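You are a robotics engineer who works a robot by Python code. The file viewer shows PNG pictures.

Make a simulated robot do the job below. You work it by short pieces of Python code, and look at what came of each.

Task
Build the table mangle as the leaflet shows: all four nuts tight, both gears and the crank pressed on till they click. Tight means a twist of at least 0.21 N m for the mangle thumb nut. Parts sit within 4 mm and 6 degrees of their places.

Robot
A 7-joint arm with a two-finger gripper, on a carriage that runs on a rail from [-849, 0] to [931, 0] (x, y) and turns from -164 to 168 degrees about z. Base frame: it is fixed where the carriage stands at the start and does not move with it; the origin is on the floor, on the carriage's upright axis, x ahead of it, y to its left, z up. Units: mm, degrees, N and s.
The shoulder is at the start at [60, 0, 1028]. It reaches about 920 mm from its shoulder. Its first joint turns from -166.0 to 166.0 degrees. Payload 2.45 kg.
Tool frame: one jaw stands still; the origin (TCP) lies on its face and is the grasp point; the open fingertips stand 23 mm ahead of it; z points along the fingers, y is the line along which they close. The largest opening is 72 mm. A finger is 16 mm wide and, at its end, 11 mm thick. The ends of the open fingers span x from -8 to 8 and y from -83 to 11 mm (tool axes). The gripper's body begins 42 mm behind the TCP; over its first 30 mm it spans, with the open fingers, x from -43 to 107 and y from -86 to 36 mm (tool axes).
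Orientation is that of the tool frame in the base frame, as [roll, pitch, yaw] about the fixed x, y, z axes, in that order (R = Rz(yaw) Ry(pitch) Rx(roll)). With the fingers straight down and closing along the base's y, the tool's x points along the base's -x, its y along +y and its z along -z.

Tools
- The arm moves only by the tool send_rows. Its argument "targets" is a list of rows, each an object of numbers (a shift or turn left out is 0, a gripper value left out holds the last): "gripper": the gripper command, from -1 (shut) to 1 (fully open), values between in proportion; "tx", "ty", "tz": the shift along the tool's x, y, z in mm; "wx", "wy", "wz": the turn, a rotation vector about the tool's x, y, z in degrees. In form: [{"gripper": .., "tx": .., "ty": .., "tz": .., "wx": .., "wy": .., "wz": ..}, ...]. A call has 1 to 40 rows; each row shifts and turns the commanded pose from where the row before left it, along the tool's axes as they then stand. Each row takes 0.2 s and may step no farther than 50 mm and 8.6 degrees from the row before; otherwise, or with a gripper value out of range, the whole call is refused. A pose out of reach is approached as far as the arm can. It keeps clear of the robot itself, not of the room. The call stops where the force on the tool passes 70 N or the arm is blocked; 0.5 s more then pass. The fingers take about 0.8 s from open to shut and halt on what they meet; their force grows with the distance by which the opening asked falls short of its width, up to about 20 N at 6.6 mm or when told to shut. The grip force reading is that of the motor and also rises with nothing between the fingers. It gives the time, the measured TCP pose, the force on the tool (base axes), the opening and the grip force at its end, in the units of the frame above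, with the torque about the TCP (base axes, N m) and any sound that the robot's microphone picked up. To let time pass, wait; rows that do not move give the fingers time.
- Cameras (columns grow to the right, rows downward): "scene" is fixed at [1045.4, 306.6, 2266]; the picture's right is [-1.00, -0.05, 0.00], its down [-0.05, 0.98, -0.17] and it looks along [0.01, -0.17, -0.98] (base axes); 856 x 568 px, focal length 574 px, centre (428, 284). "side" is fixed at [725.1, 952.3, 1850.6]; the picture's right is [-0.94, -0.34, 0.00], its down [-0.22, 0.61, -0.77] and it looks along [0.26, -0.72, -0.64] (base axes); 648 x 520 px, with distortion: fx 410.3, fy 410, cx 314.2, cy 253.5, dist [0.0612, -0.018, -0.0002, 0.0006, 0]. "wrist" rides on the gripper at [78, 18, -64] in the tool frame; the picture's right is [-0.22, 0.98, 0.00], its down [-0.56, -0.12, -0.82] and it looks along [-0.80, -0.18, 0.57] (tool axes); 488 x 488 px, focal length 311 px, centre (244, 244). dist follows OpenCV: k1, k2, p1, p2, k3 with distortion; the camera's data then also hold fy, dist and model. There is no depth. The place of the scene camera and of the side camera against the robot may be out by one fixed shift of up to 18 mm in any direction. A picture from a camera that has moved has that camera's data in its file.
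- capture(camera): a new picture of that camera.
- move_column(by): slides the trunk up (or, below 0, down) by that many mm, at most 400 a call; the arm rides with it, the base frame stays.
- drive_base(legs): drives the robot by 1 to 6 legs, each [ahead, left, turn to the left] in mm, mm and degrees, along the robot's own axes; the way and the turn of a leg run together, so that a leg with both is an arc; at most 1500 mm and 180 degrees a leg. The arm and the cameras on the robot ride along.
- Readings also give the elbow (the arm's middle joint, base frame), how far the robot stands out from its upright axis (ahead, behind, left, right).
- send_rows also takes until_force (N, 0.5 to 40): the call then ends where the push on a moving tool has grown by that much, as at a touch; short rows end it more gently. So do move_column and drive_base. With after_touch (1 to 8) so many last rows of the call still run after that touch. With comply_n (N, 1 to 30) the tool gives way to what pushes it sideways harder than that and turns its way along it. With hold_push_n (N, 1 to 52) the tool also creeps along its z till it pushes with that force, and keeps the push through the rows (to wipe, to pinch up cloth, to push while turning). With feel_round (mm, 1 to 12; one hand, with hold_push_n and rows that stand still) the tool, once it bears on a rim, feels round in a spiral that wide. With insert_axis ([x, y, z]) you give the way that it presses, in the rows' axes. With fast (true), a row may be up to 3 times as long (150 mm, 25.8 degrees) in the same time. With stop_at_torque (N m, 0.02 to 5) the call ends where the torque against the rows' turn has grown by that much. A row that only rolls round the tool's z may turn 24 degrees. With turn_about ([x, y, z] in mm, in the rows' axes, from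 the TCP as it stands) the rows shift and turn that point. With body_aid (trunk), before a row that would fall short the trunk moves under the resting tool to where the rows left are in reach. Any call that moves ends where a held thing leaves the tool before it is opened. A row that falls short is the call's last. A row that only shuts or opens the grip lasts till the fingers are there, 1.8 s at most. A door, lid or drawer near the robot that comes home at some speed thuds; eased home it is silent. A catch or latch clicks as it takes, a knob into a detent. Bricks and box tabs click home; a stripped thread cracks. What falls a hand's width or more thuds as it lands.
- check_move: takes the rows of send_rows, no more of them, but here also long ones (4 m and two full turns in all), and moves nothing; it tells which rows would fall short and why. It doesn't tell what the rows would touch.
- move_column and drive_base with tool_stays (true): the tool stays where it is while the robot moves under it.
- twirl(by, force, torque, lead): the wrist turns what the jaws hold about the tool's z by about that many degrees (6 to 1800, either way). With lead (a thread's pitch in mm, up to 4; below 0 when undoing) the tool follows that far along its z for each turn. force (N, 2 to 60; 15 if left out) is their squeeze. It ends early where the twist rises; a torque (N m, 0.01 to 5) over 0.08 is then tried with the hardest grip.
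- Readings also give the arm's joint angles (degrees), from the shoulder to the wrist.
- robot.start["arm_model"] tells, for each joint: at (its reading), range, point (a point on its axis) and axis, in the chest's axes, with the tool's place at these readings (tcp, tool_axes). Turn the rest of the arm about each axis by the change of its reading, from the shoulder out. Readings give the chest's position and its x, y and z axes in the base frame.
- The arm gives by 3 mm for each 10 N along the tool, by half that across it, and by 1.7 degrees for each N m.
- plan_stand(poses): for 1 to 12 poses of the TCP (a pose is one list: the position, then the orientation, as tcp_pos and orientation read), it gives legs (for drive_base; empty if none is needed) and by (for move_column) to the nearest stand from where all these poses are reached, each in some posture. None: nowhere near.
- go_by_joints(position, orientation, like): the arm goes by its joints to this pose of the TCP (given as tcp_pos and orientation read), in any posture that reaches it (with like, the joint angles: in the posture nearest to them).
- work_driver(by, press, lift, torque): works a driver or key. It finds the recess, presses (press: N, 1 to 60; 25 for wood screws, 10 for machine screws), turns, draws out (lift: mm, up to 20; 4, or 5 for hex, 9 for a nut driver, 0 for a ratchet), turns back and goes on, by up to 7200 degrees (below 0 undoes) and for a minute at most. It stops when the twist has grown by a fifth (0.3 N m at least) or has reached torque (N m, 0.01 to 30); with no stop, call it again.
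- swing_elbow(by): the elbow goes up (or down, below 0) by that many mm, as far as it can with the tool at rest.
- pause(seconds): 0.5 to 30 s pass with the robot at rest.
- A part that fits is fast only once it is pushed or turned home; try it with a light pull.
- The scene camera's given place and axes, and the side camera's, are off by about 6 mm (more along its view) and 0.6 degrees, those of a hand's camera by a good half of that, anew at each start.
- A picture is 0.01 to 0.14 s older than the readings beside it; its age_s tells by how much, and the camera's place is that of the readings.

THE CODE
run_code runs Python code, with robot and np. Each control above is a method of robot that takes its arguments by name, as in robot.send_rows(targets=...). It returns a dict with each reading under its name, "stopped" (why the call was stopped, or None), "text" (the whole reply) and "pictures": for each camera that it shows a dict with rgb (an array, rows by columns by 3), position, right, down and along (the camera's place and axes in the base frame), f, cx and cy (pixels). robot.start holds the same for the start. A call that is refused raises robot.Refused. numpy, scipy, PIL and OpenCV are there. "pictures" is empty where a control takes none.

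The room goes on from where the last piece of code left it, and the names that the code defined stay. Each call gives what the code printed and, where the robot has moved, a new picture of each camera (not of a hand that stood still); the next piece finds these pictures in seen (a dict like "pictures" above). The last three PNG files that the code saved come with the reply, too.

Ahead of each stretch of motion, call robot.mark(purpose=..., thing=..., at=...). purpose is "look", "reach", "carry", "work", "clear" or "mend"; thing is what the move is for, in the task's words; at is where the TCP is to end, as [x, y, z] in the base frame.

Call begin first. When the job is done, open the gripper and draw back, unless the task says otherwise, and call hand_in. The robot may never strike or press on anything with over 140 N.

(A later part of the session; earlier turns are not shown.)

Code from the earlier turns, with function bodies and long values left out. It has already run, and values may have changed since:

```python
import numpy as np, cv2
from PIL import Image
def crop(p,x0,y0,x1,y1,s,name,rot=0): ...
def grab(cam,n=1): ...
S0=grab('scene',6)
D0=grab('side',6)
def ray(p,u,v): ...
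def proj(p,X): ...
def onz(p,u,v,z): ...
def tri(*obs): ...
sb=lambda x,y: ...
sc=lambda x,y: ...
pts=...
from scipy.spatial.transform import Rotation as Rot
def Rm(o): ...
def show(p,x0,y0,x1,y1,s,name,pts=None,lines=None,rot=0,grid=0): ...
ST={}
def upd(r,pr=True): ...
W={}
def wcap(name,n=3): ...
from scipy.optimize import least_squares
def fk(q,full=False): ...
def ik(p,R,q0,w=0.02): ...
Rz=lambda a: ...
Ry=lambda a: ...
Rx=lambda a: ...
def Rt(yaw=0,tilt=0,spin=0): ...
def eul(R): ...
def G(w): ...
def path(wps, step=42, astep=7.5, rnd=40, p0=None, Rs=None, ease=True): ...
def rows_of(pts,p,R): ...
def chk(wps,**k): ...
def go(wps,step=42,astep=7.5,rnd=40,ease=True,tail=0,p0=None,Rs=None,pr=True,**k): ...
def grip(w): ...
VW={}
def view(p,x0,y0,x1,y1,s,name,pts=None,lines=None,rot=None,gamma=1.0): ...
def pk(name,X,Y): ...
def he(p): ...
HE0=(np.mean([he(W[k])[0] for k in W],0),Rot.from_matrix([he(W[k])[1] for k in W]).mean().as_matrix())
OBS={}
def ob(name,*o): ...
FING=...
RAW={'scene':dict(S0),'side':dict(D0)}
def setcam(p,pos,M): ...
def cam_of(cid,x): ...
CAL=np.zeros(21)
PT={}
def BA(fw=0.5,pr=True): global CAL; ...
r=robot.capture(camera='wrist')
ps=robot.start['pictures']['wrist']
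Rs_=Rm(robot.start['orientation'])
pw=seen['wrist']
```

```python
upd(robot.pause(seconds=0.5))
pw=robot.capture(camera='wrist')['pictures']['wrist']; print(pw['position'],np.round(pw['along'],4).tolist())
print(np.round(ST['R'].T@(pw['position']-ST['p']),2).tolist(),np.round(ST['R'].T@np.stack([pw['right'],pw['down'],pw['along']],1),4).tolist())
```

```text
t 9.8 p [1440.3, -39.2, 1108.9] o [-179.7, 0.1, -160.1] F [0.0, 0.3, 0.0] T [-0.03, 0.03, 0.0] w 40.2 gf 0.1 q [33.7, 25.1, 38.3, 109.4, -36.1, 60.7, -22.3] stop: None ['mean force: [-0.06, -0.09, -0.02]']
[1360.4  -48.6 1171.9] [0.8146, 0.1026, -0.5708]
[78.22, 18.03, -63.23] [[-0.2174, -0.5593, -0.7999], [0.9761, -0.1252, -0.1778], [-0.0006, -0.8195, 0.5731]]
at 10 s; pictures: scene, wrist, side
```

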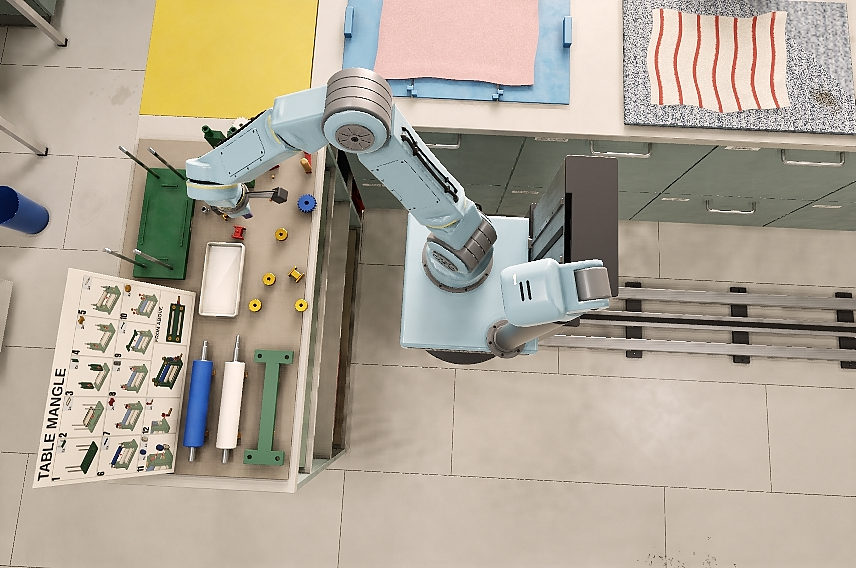

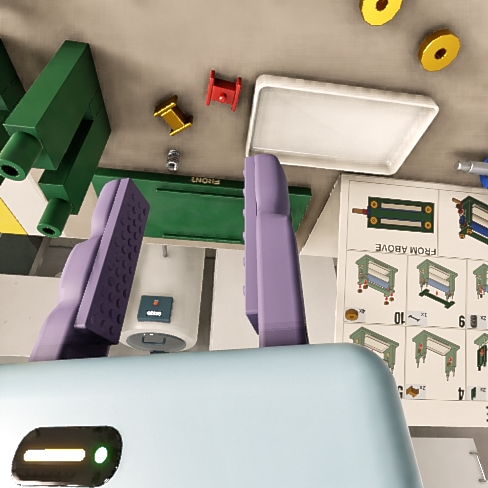

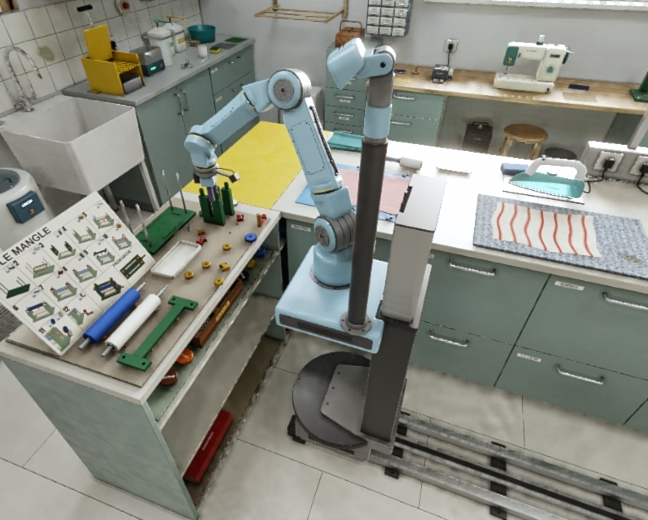

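```python
def orth(M):
    u,s,v=np.linalg.svd(M);return u@v
HEL=[(np.array([77.7,17.91,-63.97]),[[-0.2191,-0.5609,-0.7984],[0.9757,-0.1248,-0.18],[0.0013,-0.8185,0.5746]]),(np.array([77.93,18.16,-64.1]),[[-0.2173,-0.5612,-0.7987],[0.9761,-0.1238,-0.1786],[0.0013,-0.8184,0.5746]]),(np.array([78.22,18.03,-63.23]),[[-0.2174,-0.5593,-0.7999],[0.9761,-0.1252,-0.1778],[-0.0006,-0.8195,0.5731]])]
HE0=(np.array([77.95,18.0,-63.85]),orth(np.mean([h[1] for h in HEL],0)))
def tool_from_cam(pos,M):
    R=orth(M)@HE0[1].T; return np.array(pos)-R@HE0[0],R
W['w0']['tp'],W['w0']['tR']=tool_from_cam(W['w0']['tp']+W['w0']['tR']@HEL[1][0],W['w0']['tR']@np.array(HEL[1][1]))
W['w1']['tp'],W['w1']['tR']=tool_from_cam([1360.5,-48.2,1171.8],np.array([[-0.1286,0.9917,-0.0047],[0.5661,0.0773,0.8207],[0.8142,0.1029,-0.5713]]).T)
def wcap(name,n=3):
    p=grab('wrist',n); M=np.stack([p['right'],p['down'],p['along']],1)
    HEL.append((ST['R'].T@(p['position']-ST['p']),ST['R'].T@M))
    p['tp'],p['tR']=tool_from_cam(p['position'],M); p['id']=name; p['w']=ST['r']['width']; W[name]=p
    p.update(cam_of(name,CAL)); print(name,'tool by cam',p['tp'],np.round(eul(p['tR']),2).tolist(),'vs reading',np.round(p['tp']-ST['p'],2).tolist())
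    return p
OBS['rb_f+']={'w0':OBS['rb_n+'].pop('w0')}; ob('rb_f+',sb(255,808))
BA(fw=0.01)
BA(fw=0.3,pr=['cA_n','r_n-','cA_bot_n+','rb_n-','nut2'])
for uv,X in FING: print(np.array(uv),proj(cam_of('tool',CAL),X))
zm=(PT['cA_bot_n+'][2]+PT['cA_bot_n-'][2])/2
for nm,(X,Y) in {'rim n+':(222,415),'rim n-':(1050,515),'rim f+':(425,107),'rim near mid outer':(640,470),'rim near mid inner':(640,458),'bot near mid':(640,515),'rim far mid':(700,132),'rim + mid':(315,262),'rim - mid':(1070,350)}.items():
    p,u,v=pk('a',X,Y); print(nm,[onz(p,u,v,zm+h) for h in (0,14,18)])
```

```text
r_f- [1740.6 -180.2 1069.5] {'side': [-0.9, -0.3]}
r_n- [1676.2 -180.2 1070.2] {}
r_f+ [1739.8   51.7 1071.8] {}
r_n+ [1673.9   52.3 1072.3] {}
rb_f- [1742.1 -179.7  886.1] {}
rb_n- [1677.5 -179.   887.2] {}
rb_n+ [1673.6   54.8  896.9] {}
bluegear [1364.4 -131.9  884.6] {}
nut1 [1419.6  -47.   888.1] {}
nut2 [1439.    65.6  887.1] {}
nut3 [1465.9  131.6  887.2] {}
nut4 [1354.4  126.5  888.6] {}
cA_f [1580.5 -179.5 1021.7] {}
cA_n [1515.8 -179.2 1022.8] {}
cB_f [1580.6 -255.  1021.5] {}
cB_n [1516.9 -254.3 1021.2] {}
pin1 [1458.3 -138.   876. ] {}
spring1 [1615.  -101.4  893.5] {}
handle [1367.8 -221.8  932.3] {}
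red1peg [1525.6  -49.4  894.9] {}
cA_bot_n+ [1501.8 -169.4  874.5] {}
cA_bot_n- [1501.6 -188.3  873.7] {}
cA_sh_n+ [1503.2 -170.1  993.3] {}
cA_sh_n- [1502.3 -188.7  994.6] {}
crankhub [1374.1 -273.6  891.1] {}
rb_f+ [1741.5   50.4  887.7] {}
cal [-2.28, 0.41, -0.23, 0.2, 0.12, 0.23, -3.75, -0.45, -1.91, -0.24, -0.1, -0.14, 2.42, 1.44, 0.98, -0.09, 0.33, -0.01, -4.77, 3.97, -3.68] sd [2.5, 2.28, 2.44, 0.18, 0.2, 0.2] cost 15.2 169
r_n- [1678.9 -180.9 1066. ] {}
rb_n- [1680.2 -179.7  882.6] {}
nut2 [1441.2   65.4  882.8] {}
cA_n [1518.1 -179.9 1018.5] {}
cA_bot_n+ [1504.1 -170.1  869.9] {}
cal [-3.96, -0.93, 3.62, 0.16, 0.12, 0.21, -3.43, -0.69, -2.1, -0.24, -0.11, -0.13, 2.3, 1.77, 0.84, -0.05, 0.34, 0.0, -4.09, 4.33, -5.0] sd [1.37, 1.3, 1.66, 0.18, 0.19, 0.16] cost 19.0 169
[149.6 206.6] [150.  206.5]
[129.  177.8] [129.2 177. ]
[ 77.2 216. ] [ 79.7 217.7]
[ 50.4 192.8] [ 52.3 190.9]
[245.4 157.2] [238.8 157.2]
rim n+ [array([1520.1,  170.6,  869.5]), array([1512.8,  160.4,  883.5]), array([1510.8,  157.4,  887.5])]
rim n- [array([1521.7,  -19.9,  869.5]), array([1514.4,  -21.2,  883.5]), array([1512.3,  -21.5,  887.5])]
rim f+ [array([1614. ,  173. ,  869.5]), array([1602.4,  162.6,  883.5]), array([1599. ,  159.7,  887.5])]
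rim near mid outer [array([1520. ,   71.4,  869.5]), array([1512.7,   65.8,  883.5]), array([1510.6,   64.2,  887.5])]
rim near mid inner [array([1522.6,   72.5,  869.5]), array([1515.2,   66.8,  883.5]), array([1513.1,   65.2,  887.5])]
bot near mid [array([1510.4,   67.5,  869.5]), array([1503.5,   62.1,  883.5]), array([1501.6,   60.5,  887.5])]
rim far mid [array([1615.4,   92.9,  869.5]), array([1603.6,   86.3,  883.5]), array([1600.3,   84.4,  887.5])]
rim + mid [array([1561.5,  173.6,  869.5]), array([1552.3,  163.2,  883.5]), array([1549.6,  160.3,  887.5])]
rim - mid [array([1561.7,  -18.5,  869.5]), array([1552.4,  -19.9,  883.5]), array([1549.8,  -20.3,  887.5])]
at 10 s; pictures: none, as the robot has not moved
```

```python
def chkl(wps):
    rows=rows_of([(np.array(w[0],float),w[1],None) for w in wps],ST['p'],ST['R']); r=robot.check_move(targets=rows); print(len(rows),r['text']); return r
Rtr=Rt(0,0,-90)
seq=[([1510,70,1000],Rtr),([1510,70,898],Rtr),([1510,70,950],Rtr),([1560,-60,960],Rtr),([1665,-64,940],Rtr),([1665,-64,910],Rtr),([1640,-64,1020],Rtr)]
RC=Rt(0,75,180)
seq2=[([1520,-64,1100],Rt(0,30,-135)),([1440,-189,1020],RC),([1530,-189,975],RC),([1530,-189,1190],RC),([1690,-190,1190],RC),([1690,-190,988],RC),([1600,-190,1100],RC)]
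seq3=[([1440,-264,1020],RC),([1530,-264,975],RC),([1530,-264,1190],RC),([1690,42,1190],RC),([1690,42,988],RC)]
chkl(seq); chkl(seq+seq2); chkl(seq+seq2+seq3)
for P_ in ([1530,-189,975],[1690,-190,1190],[1690,-190,988],[1690,42,1190],[1690,42,988]):
    for q0 in ([30,30,40,100,-90,30,90],[-30,30,-40,100,90,30,90],[30,30,40,100,90,-30,-90],[-30,30,-40,100,-90,-30,-90]):
        s,e=ik(np.array(P_),RC,q0); print(P_,s,round(e,1),fk(s,True)[2][3])
Sx=grab('side');show(Sx,160,70,330,240,7,'a.png'); Sx=grab('scene');show(Sx,170,120,320,240,8,'b.png')
```

```text
7 every row is in reach
14 every row is in reach
19 every row is in reach
[1530, -189, 975] [ 69.1  70.9  56.9 123.   -0.4 -55.9 142.4] 0.0 [1154.3 -354.  1220.1]
[1530, -189, 975] [ -9.5  64.  -47.8 123.  124.6 104.9   7.7] 0.0 [1363.    32.  1262.1]
[1530, -189, 975] [  25.4   50.    -1.9  123.    -4.8  -82.2 -151.6] 0.0 [1288.8 -146.5 1338.8]
[1530, -189, 975] [   4.1   54.7  -29.   123.     2.1  -94.8 -127.1] 0.0 [1335.4  -45.1 1314.3]
[1690, -190, 1190] [ 47.2  46.   45.9  89.5  -2.5 -18.9 158.8] 0.0 [1217.2 -209.8 1370.1]
[1690, -190, 1190] [ -9.4  46.9 -48.5  89.5 119.5  55.4  50.1] 0.0 [1301.8   21.5 1365.6]
[1690, -190, 1190] [  31.1   39.1   18.1   89.5  -29.8  -26.3 -154.8] 0.0 [1236.1 -137.6 1399.1]
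[1690, -190, 1190] [  -4.9   43.8  -39.7   89.5  -33.3  -50.6 -107.2] 0.0 [1290.5   -0.2 1379.6]
[1690, -190, 988] [ 50.9  72.   53.4  92.   -1.2 -37.5 143.6] 0.0 [1257.3 -286.9 1210.9]
[1690, -190, 988] [-10.   69.7 -49.3  92.  137.7  73.2  33.6] 0.0 [1376.    36.8 1224.5]
[1690, -190, 988] [  17.    57.4   -3.8   92.   -12.1  -55.8 -148.3] 0.0 [1332.4 -110.3 1293.8]
[1690, -190, 988] [  -2.2   63.2  -34.7   92.    -6.4  -67.4 -120.1] 0.0 [1364.4   -9.5 1261.7]
[1690, 42, 1190] [ 13.2  36.7  26.6  97.   33.  -35.2 154.9] 0.0 [1253.6  -45.9 1412.2]
[1690, 42, 1190] [-44.5  53.5 -67.8  97.  136.6  42.6  62.2] 0.0 [1252.   208.3 1337. ]
[1690, 42, 1190] [ -10.    34.4   -7.5   97.    12.8  -30.1 -172. ] 0.0 [1244.8   39.2 1420.7]
[1690, 42, 1190] [ -42.4   49.8  -62.    97.   -19.7  -39.5 -103.9] 0.0 [1249.   190.6 1355.1]
[1690, 42, 988] [ 27.   68.2  50.   99.5  27.6 -64.4 146.8] 0.0 [1343.6 -150.9 1235.2]
[1690, 42, 988] [-43.   77.3 -63.7  99.5 158.9  57.6  51. ] 0.0 [1304.6  245.9 1179.5]
[1690, 42, 988] [  -3.5   54.7    1.9   99.5   21.4  -57.8 -168.9] 0.0 [1340.2   21.2 1310.1]
[1690, 42, 988] [ -38.8   70.7  -54.2   99.5   11.3  -56.6 -111.1] 0.0 [1312.3  219.  1220.1]
at 10 s; pictures: scene, wrist, side, a.png, b.png
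```

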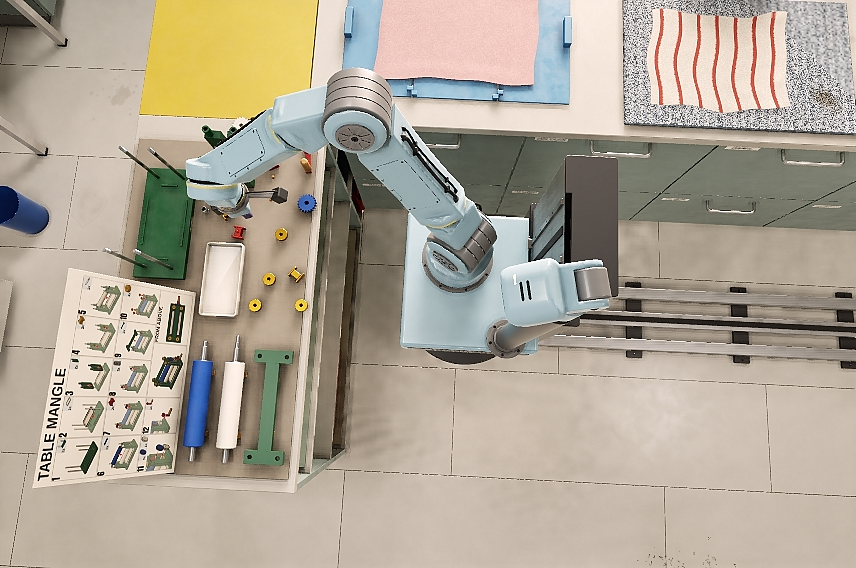

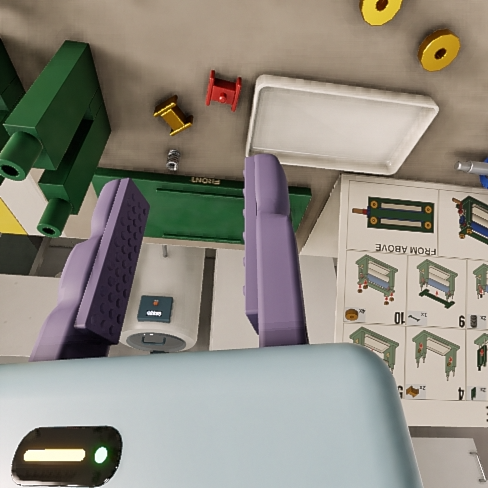

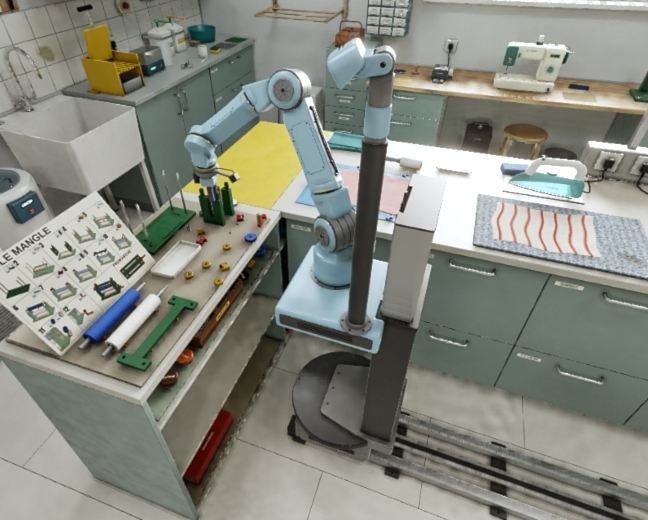

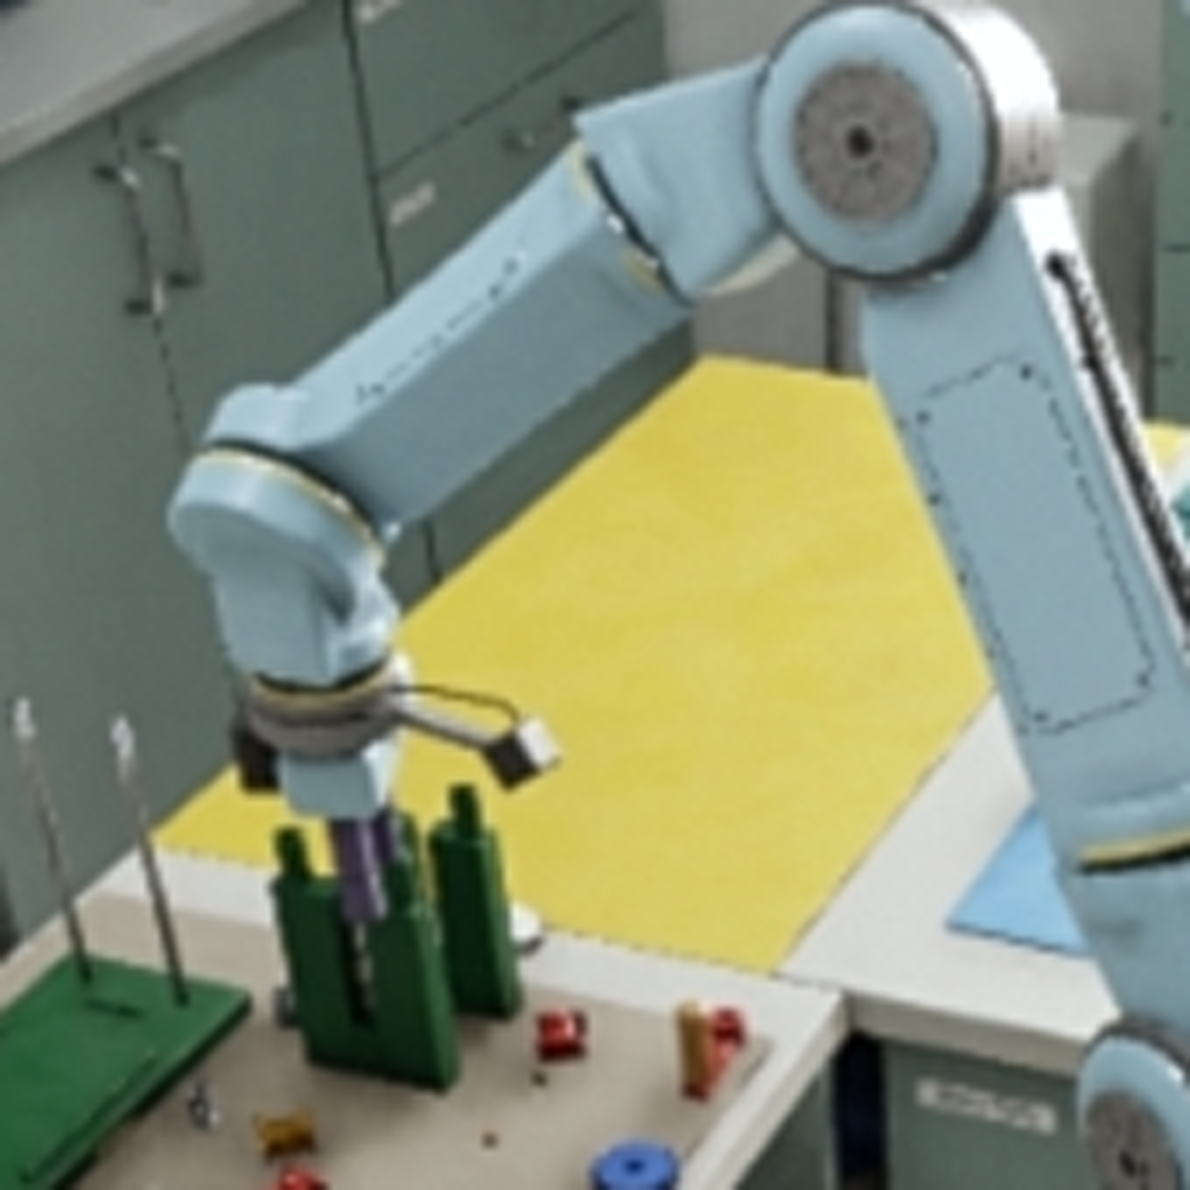

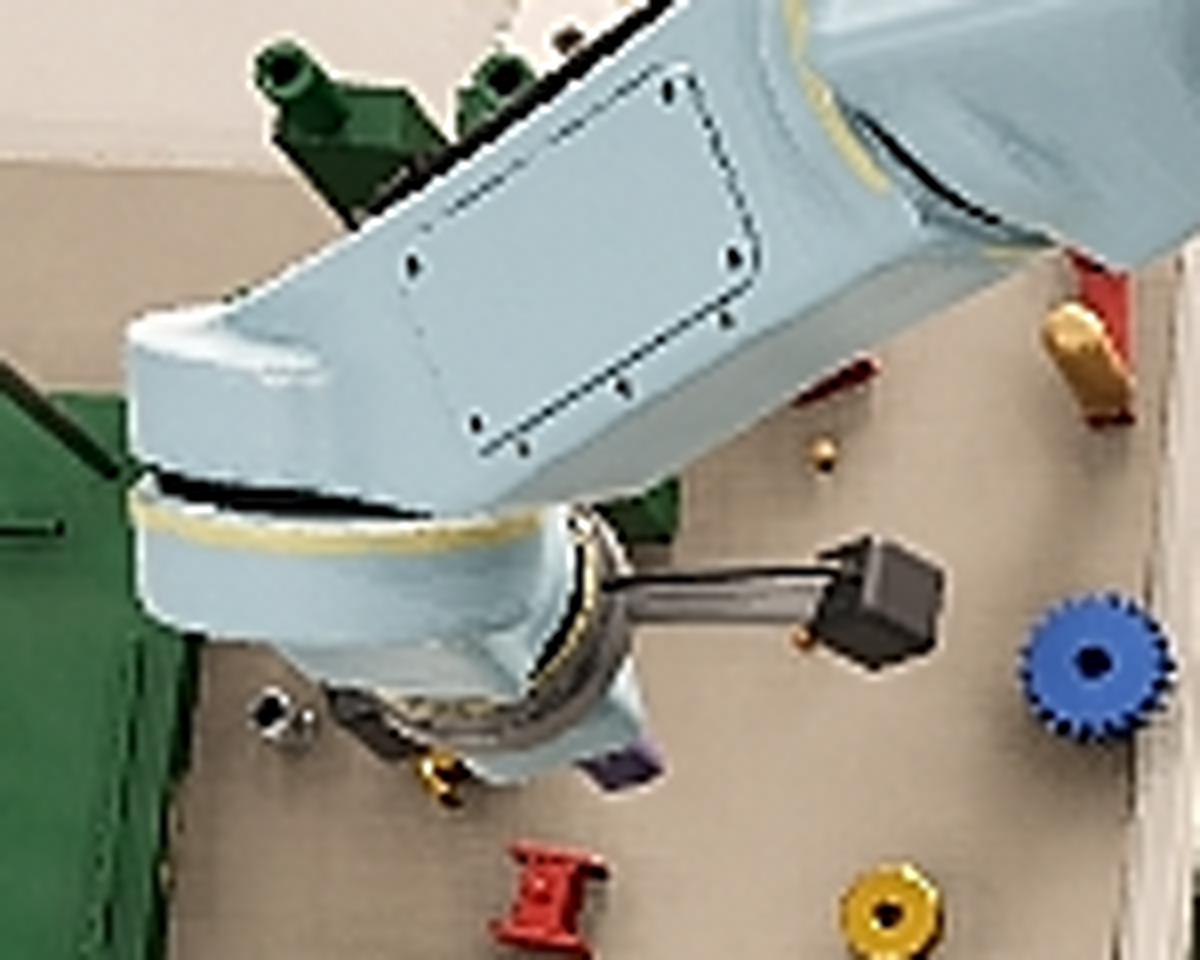

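```python
robot.mark(purpose='reach',thing='drip tray',at=[1517,58,1000])
go([([1517,58,1000],Rtr,28)],tail=2)
p=wcap('w2'); view('w2',0,0,488,400,2.6,'a')
```

```text
t 13.6 p [1516.2, 58.7, 1000.8] o [-179.7, -0.1, 90.1] F [0.6, 0.0, 0.1] T [-0.04, 0.02, -0.01] w 28.2 gf 0.2 q [-1.8, 39.4, 7.3, 98.6, -19.7, 49.7, 88.9] stop: None ['mean force: [0.13, -0.28, 0.08]', "joints allow a turn about the tool's z of: [200.0, -290.0]"]
  err [-0.8, 0.7, 0.8] [0.1, 0.3, 0.1]
w2 tool by cam [1516.4   59.9 1001.7] [-179.83, 0.01, 90.05] vs reading [0.18, 1.22, 0.92]
at 14 s; pictures: scene, wrist, side, a.png
```

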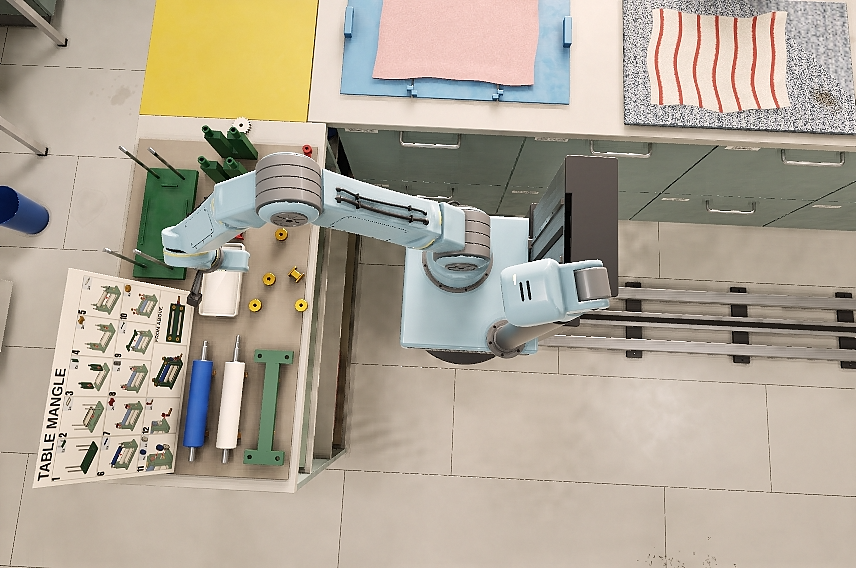

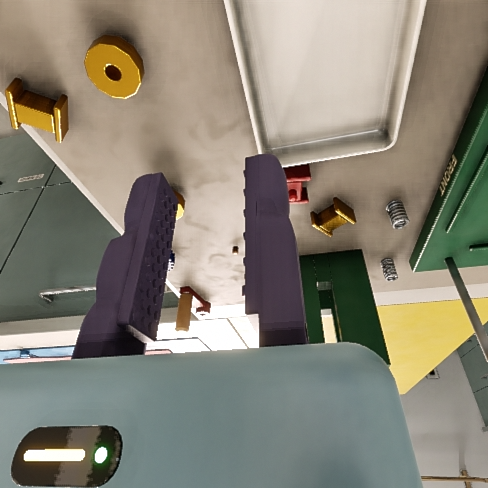

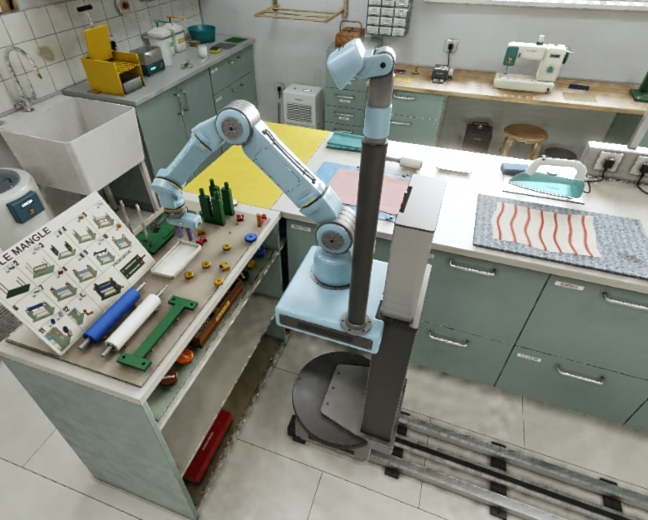

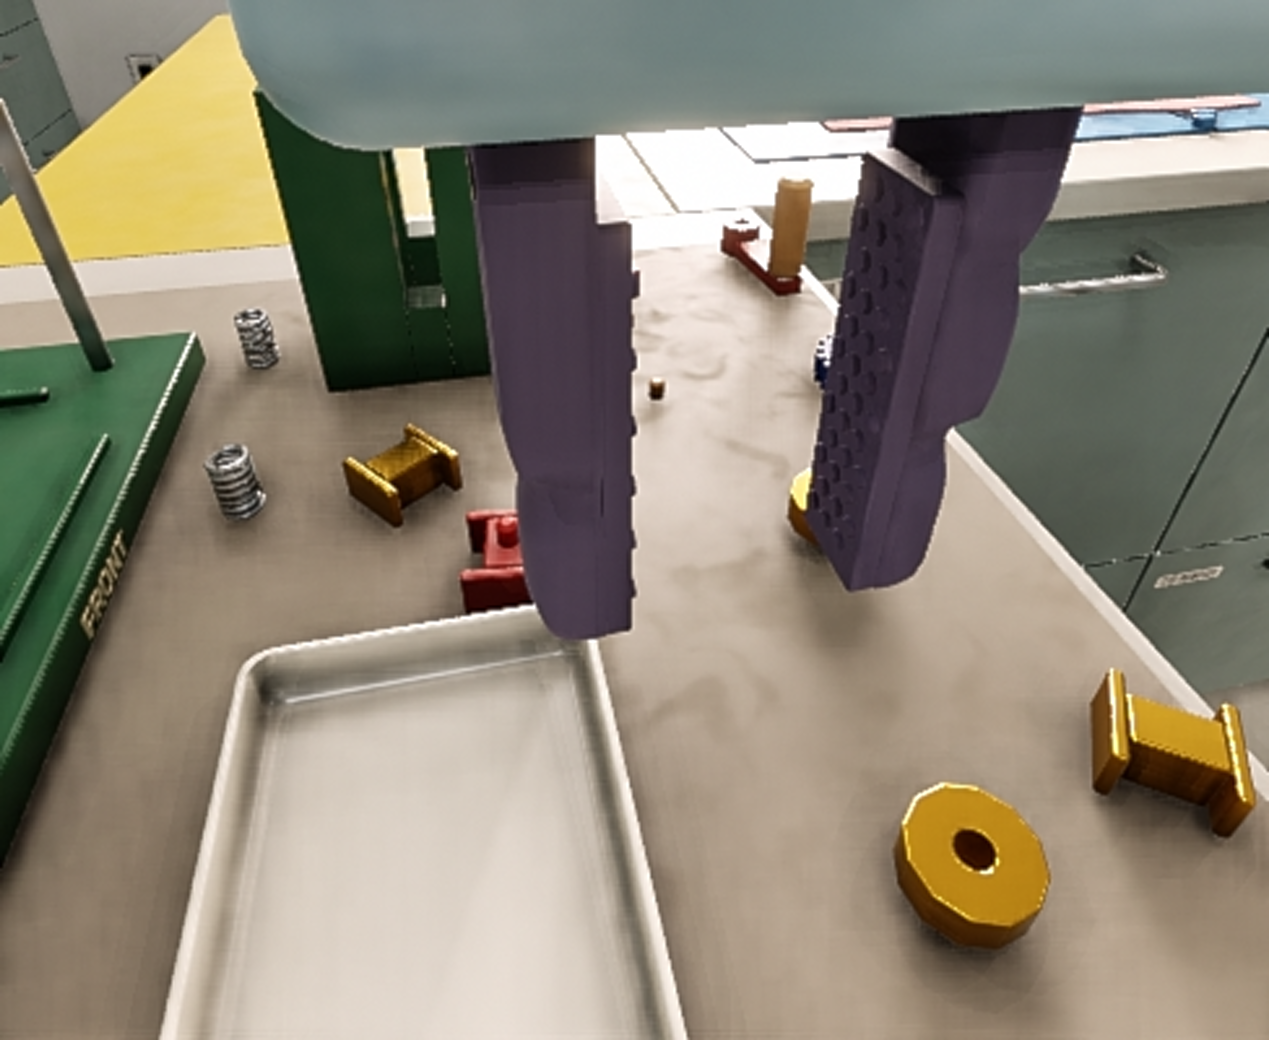

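```python
VW['w2full']=VW['a']; VW['w1b']=(W['w1'],0,20,260,250,5,180); VW['w1a']=(W['w1'],200,0,488,200,4.5,180)
view('w2',270,150,488,300,6,'a',gamma=.8)
view('w2',0,20,150,150,7,'b')
view('w2',160,220,260,340,8,'c',gamma=.8)
```

```text
at 14 s; pictures: a.png, b.png, c.png
```

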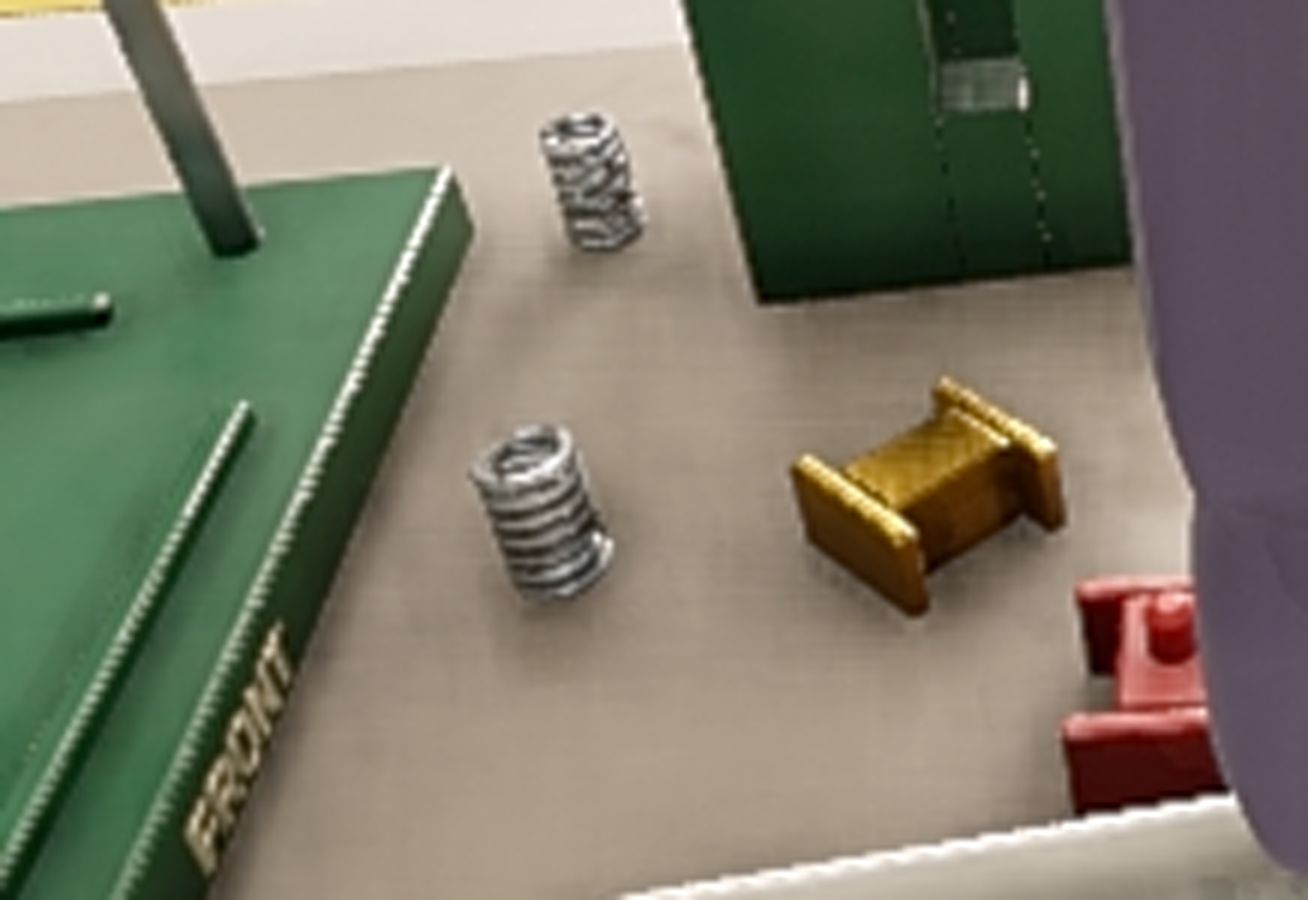

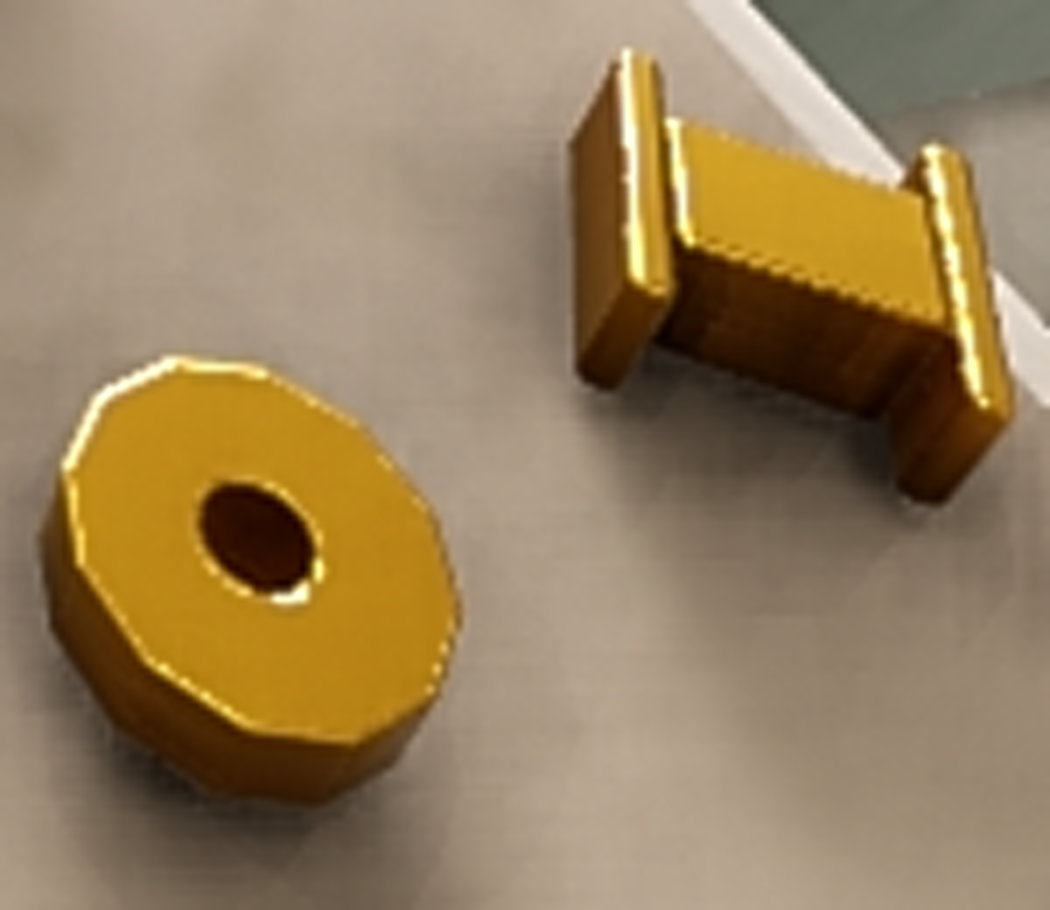

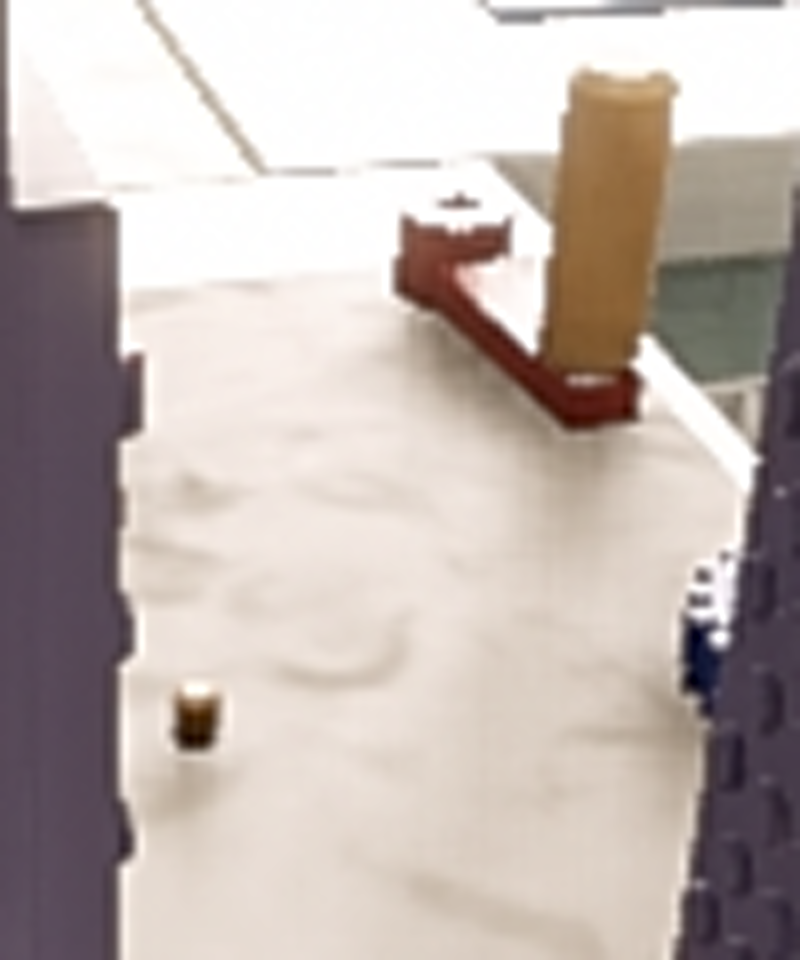

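```python
DV={}
def cam_of(cid,x,dv=None):
    if cid in RAW:
        o=6 if cid=='scene' else 12; r=RAW[cid]
        M=Rot.from_rotvec(np.radians(x[o+3:o+6])).as_matrix()@np.stack([r['right'],r['down'],r['along']],1)
        return setcam(dict(r),np.array(r['position'])+x[o:o+3]+x[18:21],M)
    t=HE0[0]+x[0:3];M=Rot.from_rotvec(np.radians(x[3:6])).as_matrix()@HE0[1]
    if cid=='tool': return setcam(dict(f=311.3,cx=244,cy=244),t,M)
    w=W[cid]; dv=DV.get(cid,np.zeros(6)) if dv is None else dv
    tR=Rot.from_rotvec(np.radians(dv[3:])).as_matrix()@w['tR']
    return setcam(dict(f=w['f'],cx=w['cx'],cy=w['cy']),w['tp']+dv[:3]+tR@t,tR@M)
PRI=[]  # extra constraints: functions of the point dict -> residual list
def BA(fw=0.3,pr=True):
    global CAL
    names=[n for n in OBS if len(OBS[n])>=2]
    X0=[tri(*[(cam_of(c,CAL),*uv) for c,uv in OBS[n].items()])[0] for n in names]
    by={}
    for i,n in enumerate(names):
        for c,uv in OBS[n].items(): by.setdefault(c,[]).append((i,uv))
    vs=[c for c in by if c not in RAW]; nv=6*len(vs)
    sig=np.r_[[2.5]*3,[.3]*3,[5]*3,[.45]*3,[5]*3,[.45]*3,[10]*3]; sv=np.tile([.4]*3+[.08]*3,len(vs))
    def res(z,det=False):
        x=z[:21];D=z[21:21+nv].reshape(-1,6);X=z[21+nv:].reshape(-1,3);out=[x/sig,D.ravel()/sv];dd={}
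        for c,l in by.items():
            e=np.atleast_2d(proj(cam_of(c,x,D[vs.index(c)] if c in vs else None),X[[i for i,_ in l]]))-np.array([uv for _,uv in l]); out.append(e.ravel()/(0.5 if c in RAW else 0.45))
            if det:
                for (i,_),ee in zip(l,e): dd.setdefault(names[i],{})[c]=np.round(ee,1).tolist()
        out.append((proj(cam_of('tool',x),[X_ for _,X_ in FING])-np.array([uv for uv,_ in FING])).ravel()*fw)
        d=dict(zip(names,X))
        for f in PRI: out.append(np.ravel(f(d)))
        return dd if det else np.concatenate(out)
    s=least_squares(res,np.r_[CAL,np.zeros(nv),np.ravel(X0)],loss='soft_l1',f_scale=2,max_nfev=30)
    CAL=s.x[:21]; dd=res(s.x,True); cov=np.linalg.inv(s.jac.T@s.jac)
    for c,d in zip(vs,s.x[21:21+nv].reshape(-1,6)): DV[c]=d
    for n,X in zip(names,s.x[21+nv:].reshape(-1,3)):
        PT[n]=X; bad={c:e for c,e in dd[n].items() if max(map(abs,e))>0.9}
        if pr is True or (pr and n in pr) or bad: print(n,X,bad)
    print('cal',np.round(CAL[:6],2).tolist(),'sd',np.round(np.sqrt(np.diag(cov))[:6],2).tolist(),'cost',round(s.cost,1),len(s.fun)-len(s.x))
    for k in W: W[k].update(cam_of(k,CAL))
    for p in (S0,D0): c=cam_of(p['id'],CAL); p.update({a:c[a] for a in('position','right','down','along')})
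ob('nut2',pk('b',259,539)); ob('spring1',pk('a',524,457)); ob('spring2',pk('a',580,130),pk('w0b',833,417)); ob('red1peg',pk('a',1171,606))
ob('rb_n-',pk('a',236,243)); ob('pin1',pk('c',197,689)); ob('handle',pk('c',622,75)); ob('crankhub',pk('c',458,203))
ob('cA_bot_f+',pk('a',759,302),pk('w1b',748,597)); ob('cA_slot_f+',pk('a',944,110),pk('w1b',836,651))
ob('base_top_n-',pk('a',447,167),pk('w0b',850,385)); ob('ribF-',pk('a',246,405),pk('w1b',518,295))
ob('br1_a',pk('a',803,459),pk('w1b',441,575)); ob('br1_b',pk('a',909,538),pk('w1b',346,630)); ob('br1_c',pk('a',945,381),pk('w1b',530,670)); ob('br1_d',pk('a',1050,448),pk('w1b',426,728))
BA(fw=0.01); 
for uv,X in FING: print(np.array(uv),proj(cam_of('tool',CAL),X))
BA(fw=0.3,pr=['cA_bot_f+','cA_bot_n+','nut2','rb_n-','rb_f-','rb_f+'])
```

```text
r_f- [1742.9 -180.9 1072.2] {}
r_n- [1678.7 -181.  1072.5] {}
r_f+ [1742.1   50.7 1074. ] {}
r_n+ [1676.4   51.3 1074.3] {}
rb_f- [1744.6 -180.5  889.3] {}
rb_n- [1679.  -180.2  891.7] {}
rb_n+ [1676.4   53.6  899.1] {}
bluegear [1367.7 -133.5  885.4] {}
nut1 [1422.8  -48.4  889.6] {}
nut2 [1441.8   64.6  889.2] {}
nut3 [1468.7  130.4  889.1] {}
nut4 [1357.7  125.1  889.7] {}
cA_f [1583.8 -180.4 1023.1] {}
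cA_n [1519.1 -180.2 1023.9] {}
cB_f [1583.5 -256.  1023.3] {}
cB_n [1520.  -255.5 1022.7] {}
pin1 [1460.2 -140.3  880.3] {}
spring1 [1618.1 -102.1  895.5] {}
handle [1372.  -223.2  931.4] {}
red1peg [1529.4  -50.2  896. ] {}
cA_bot_n+ [1505.8 -170.5  875.1] {}
cA_bot_n- [1505.7 -189.4  874.4] {}
cA_sh_n+ [1506.7 -171.2  994.2] {}
cA_sh_n- [1505.8 -189.8  995.5] {}
crankhub [1378.3 -275.1  890.3] {}
rb_f+ [1743.7   49.3  890.8] {}
spring2 [1625.4 -202.6  896.4] {}
cA_bot_f+ [1595.1 -171.2  873.7] {}
cA_slot_f+ [1557.  -170.1  909.8] {}
base_top_n- [1650.6 -205.3  889.4] {}
ribF- [1660.7 -123.9  895.6] {}
br1_a [1580.1 -100.9  889.4] {}
br1_b [1564.6  -80.7  888.3] {}
br1_c [1559.6 -117.3  889.1] {}
br1_d [1544.   -95.7  889.6] {}
cal [-3.97, -1.54, -0.22, 0.24, -0.11, 0.1] sd [0.94, 0.91, 2.44, 0.14, 0.14, 0.14] cost 29.0 93
[149.6 206.6] [152.6 197.6]
[129.  177.8] [132.6 167.7]
[ 77.2 216. ] [ 83.2 208.9]
[ 50.4 192.8] [ 56.7 181.7]
[245.4 157.2] [240.5 148. ]
rb_f- [1744.6 -180.4  884.4] {}
rb_n- [1679.  -180.1  886.8] {}
nut2 [1441.8   64.6  884.5] {}
cA_bot_n+ [1505.9 -170.4  870.3] {}
rb_f+ [1743.7   49.4  885.9] {}
cA_bot_f+ [1595.1 -171.1  868.9] {}
cal [-4.13, -1.65, 4.63, 0.21, -0.1, 0.09] sd [0.75, 0.81, 0.93, 0.14, 0.14, 0.14] cost 32.5 93
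at 14 s; pictures: none, as the robot has not moved
```

```python
ZM=869.7
def rect(c,lx,ly,yaw,z):
    return [np.r_[np.array(c[:2])+(Rz(yaw)@[a*lx/2,b*ly/2,0])[:2],z] for a,b in((-1,-1),(1,-1),(1,1),(-1,1),(-1,-1))]
def box(c,lx,ly,yaw,z0,z1):
    a,b=rect(c,lx,ly,yaw,z0),rect(c,lx,ly,yaw,z1); return [a,b]+[[x,y] for x,y in zip(a[:4],b[:4])]
for h in (14,16,18):
    print(h)
    for nm,v,(X,Y) in [('near outer','w2full',(640,835)),('near outer','w2full',(688,1035)),('far outer','w2full',(233,690)),('far outer','w2full',(160,1035)),('- outer','w2full',(400,627)),('near outer','w1a',(640,470)),('far outer','w1a',(700,132)),('+','w1a',(315,262)),('-','w1a',(1070,350))]:
        print('  ',nm,v,onz(*pk(v,X,Y),ZM+h))
for n in('r_n-','r_f-','r_n+','r_f+','ribF-','base_top_n-'): print(n,PT[n])
view('w2',200,0,450,190,5,'a',lines=box([1557.5,69],90,178,0,ZM,ZM+18))
view('w1',230,50,460,190,5.5,'b',lines=box([1557.5,69],90,178,0,ZM,ZM+18))
BC=np.array([1710.5,-65.2])
view(S0,110,150,230,290,8,'c',lines=box(BC,120,280,0.4,ZM,885)+[rect(BC,99,118,0.4,890),rect(BC,40,189,0.4,890)])
```

```text
14
   near outer w2full [1510.5   45.8  883.7]
   near outer w2full [1510.1   82.6  883.7]
   far outer w2full [1602.8  -11.7  883.7]
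   far outer w2full [1602.8   62.1  883.7]
   - outer w2full [1561.9  -23.3  883.7]
   near outer w1a [1514.    65.6  883.7]
   far outer w1a [1605.3   86.4  883.7]
   + w1a [1553.5  163.2  883.7]
   - w1a [1554.   -20.1  883.7]
16
   near outer w2full [1510.8   46.8  885.7]
   near outer w2full [1510.4   83.2  885.7]
   far outer w2full [1602.   -10.1  885.7]
   far outer w2full [1602.    62.9  885.7]
   - outer w2full [1561.6  -21.5  885.7]
   near outer w1a [1512.9   64.7  885.7]
   far outer w1a [1603.6   85.5  885.7]
   + w1a [1552.2  161.7  885.7]
   - w1a [1552.7  -20.3  885.7]
18
   near outer w2full [1511.    47.8  887.7]
   near outer w2full [1510.6   83.8  887.7]
   far outer w2full [1601.2   -8.4  887.7]
   far outer w2full [1601.2   63.7  887.7]
   - outer w2full [1561.3  -19.7  887.7]
   near outer w1a [1511.9   63.9  887.7]
   far outer w1a [1601.9   84.5  887.7]
   + w1a [1550.8  160.3  887.7]
   - w1a [1551.4  -20.5  887.7]
r_n- [1678.8 -181.  1067.6]
r_f- [1743.  -180.8 1067.3]
r_n+ [1676.5   51.3 1069.5]
r_f+ [1742.2   50.8 1069.1]
ribF- [1660.6 -123.8  890.8]
base_top_n- [1650.5 -205.3  884.5]
at 14 s; pictures: a.png, b.png, c.png
```

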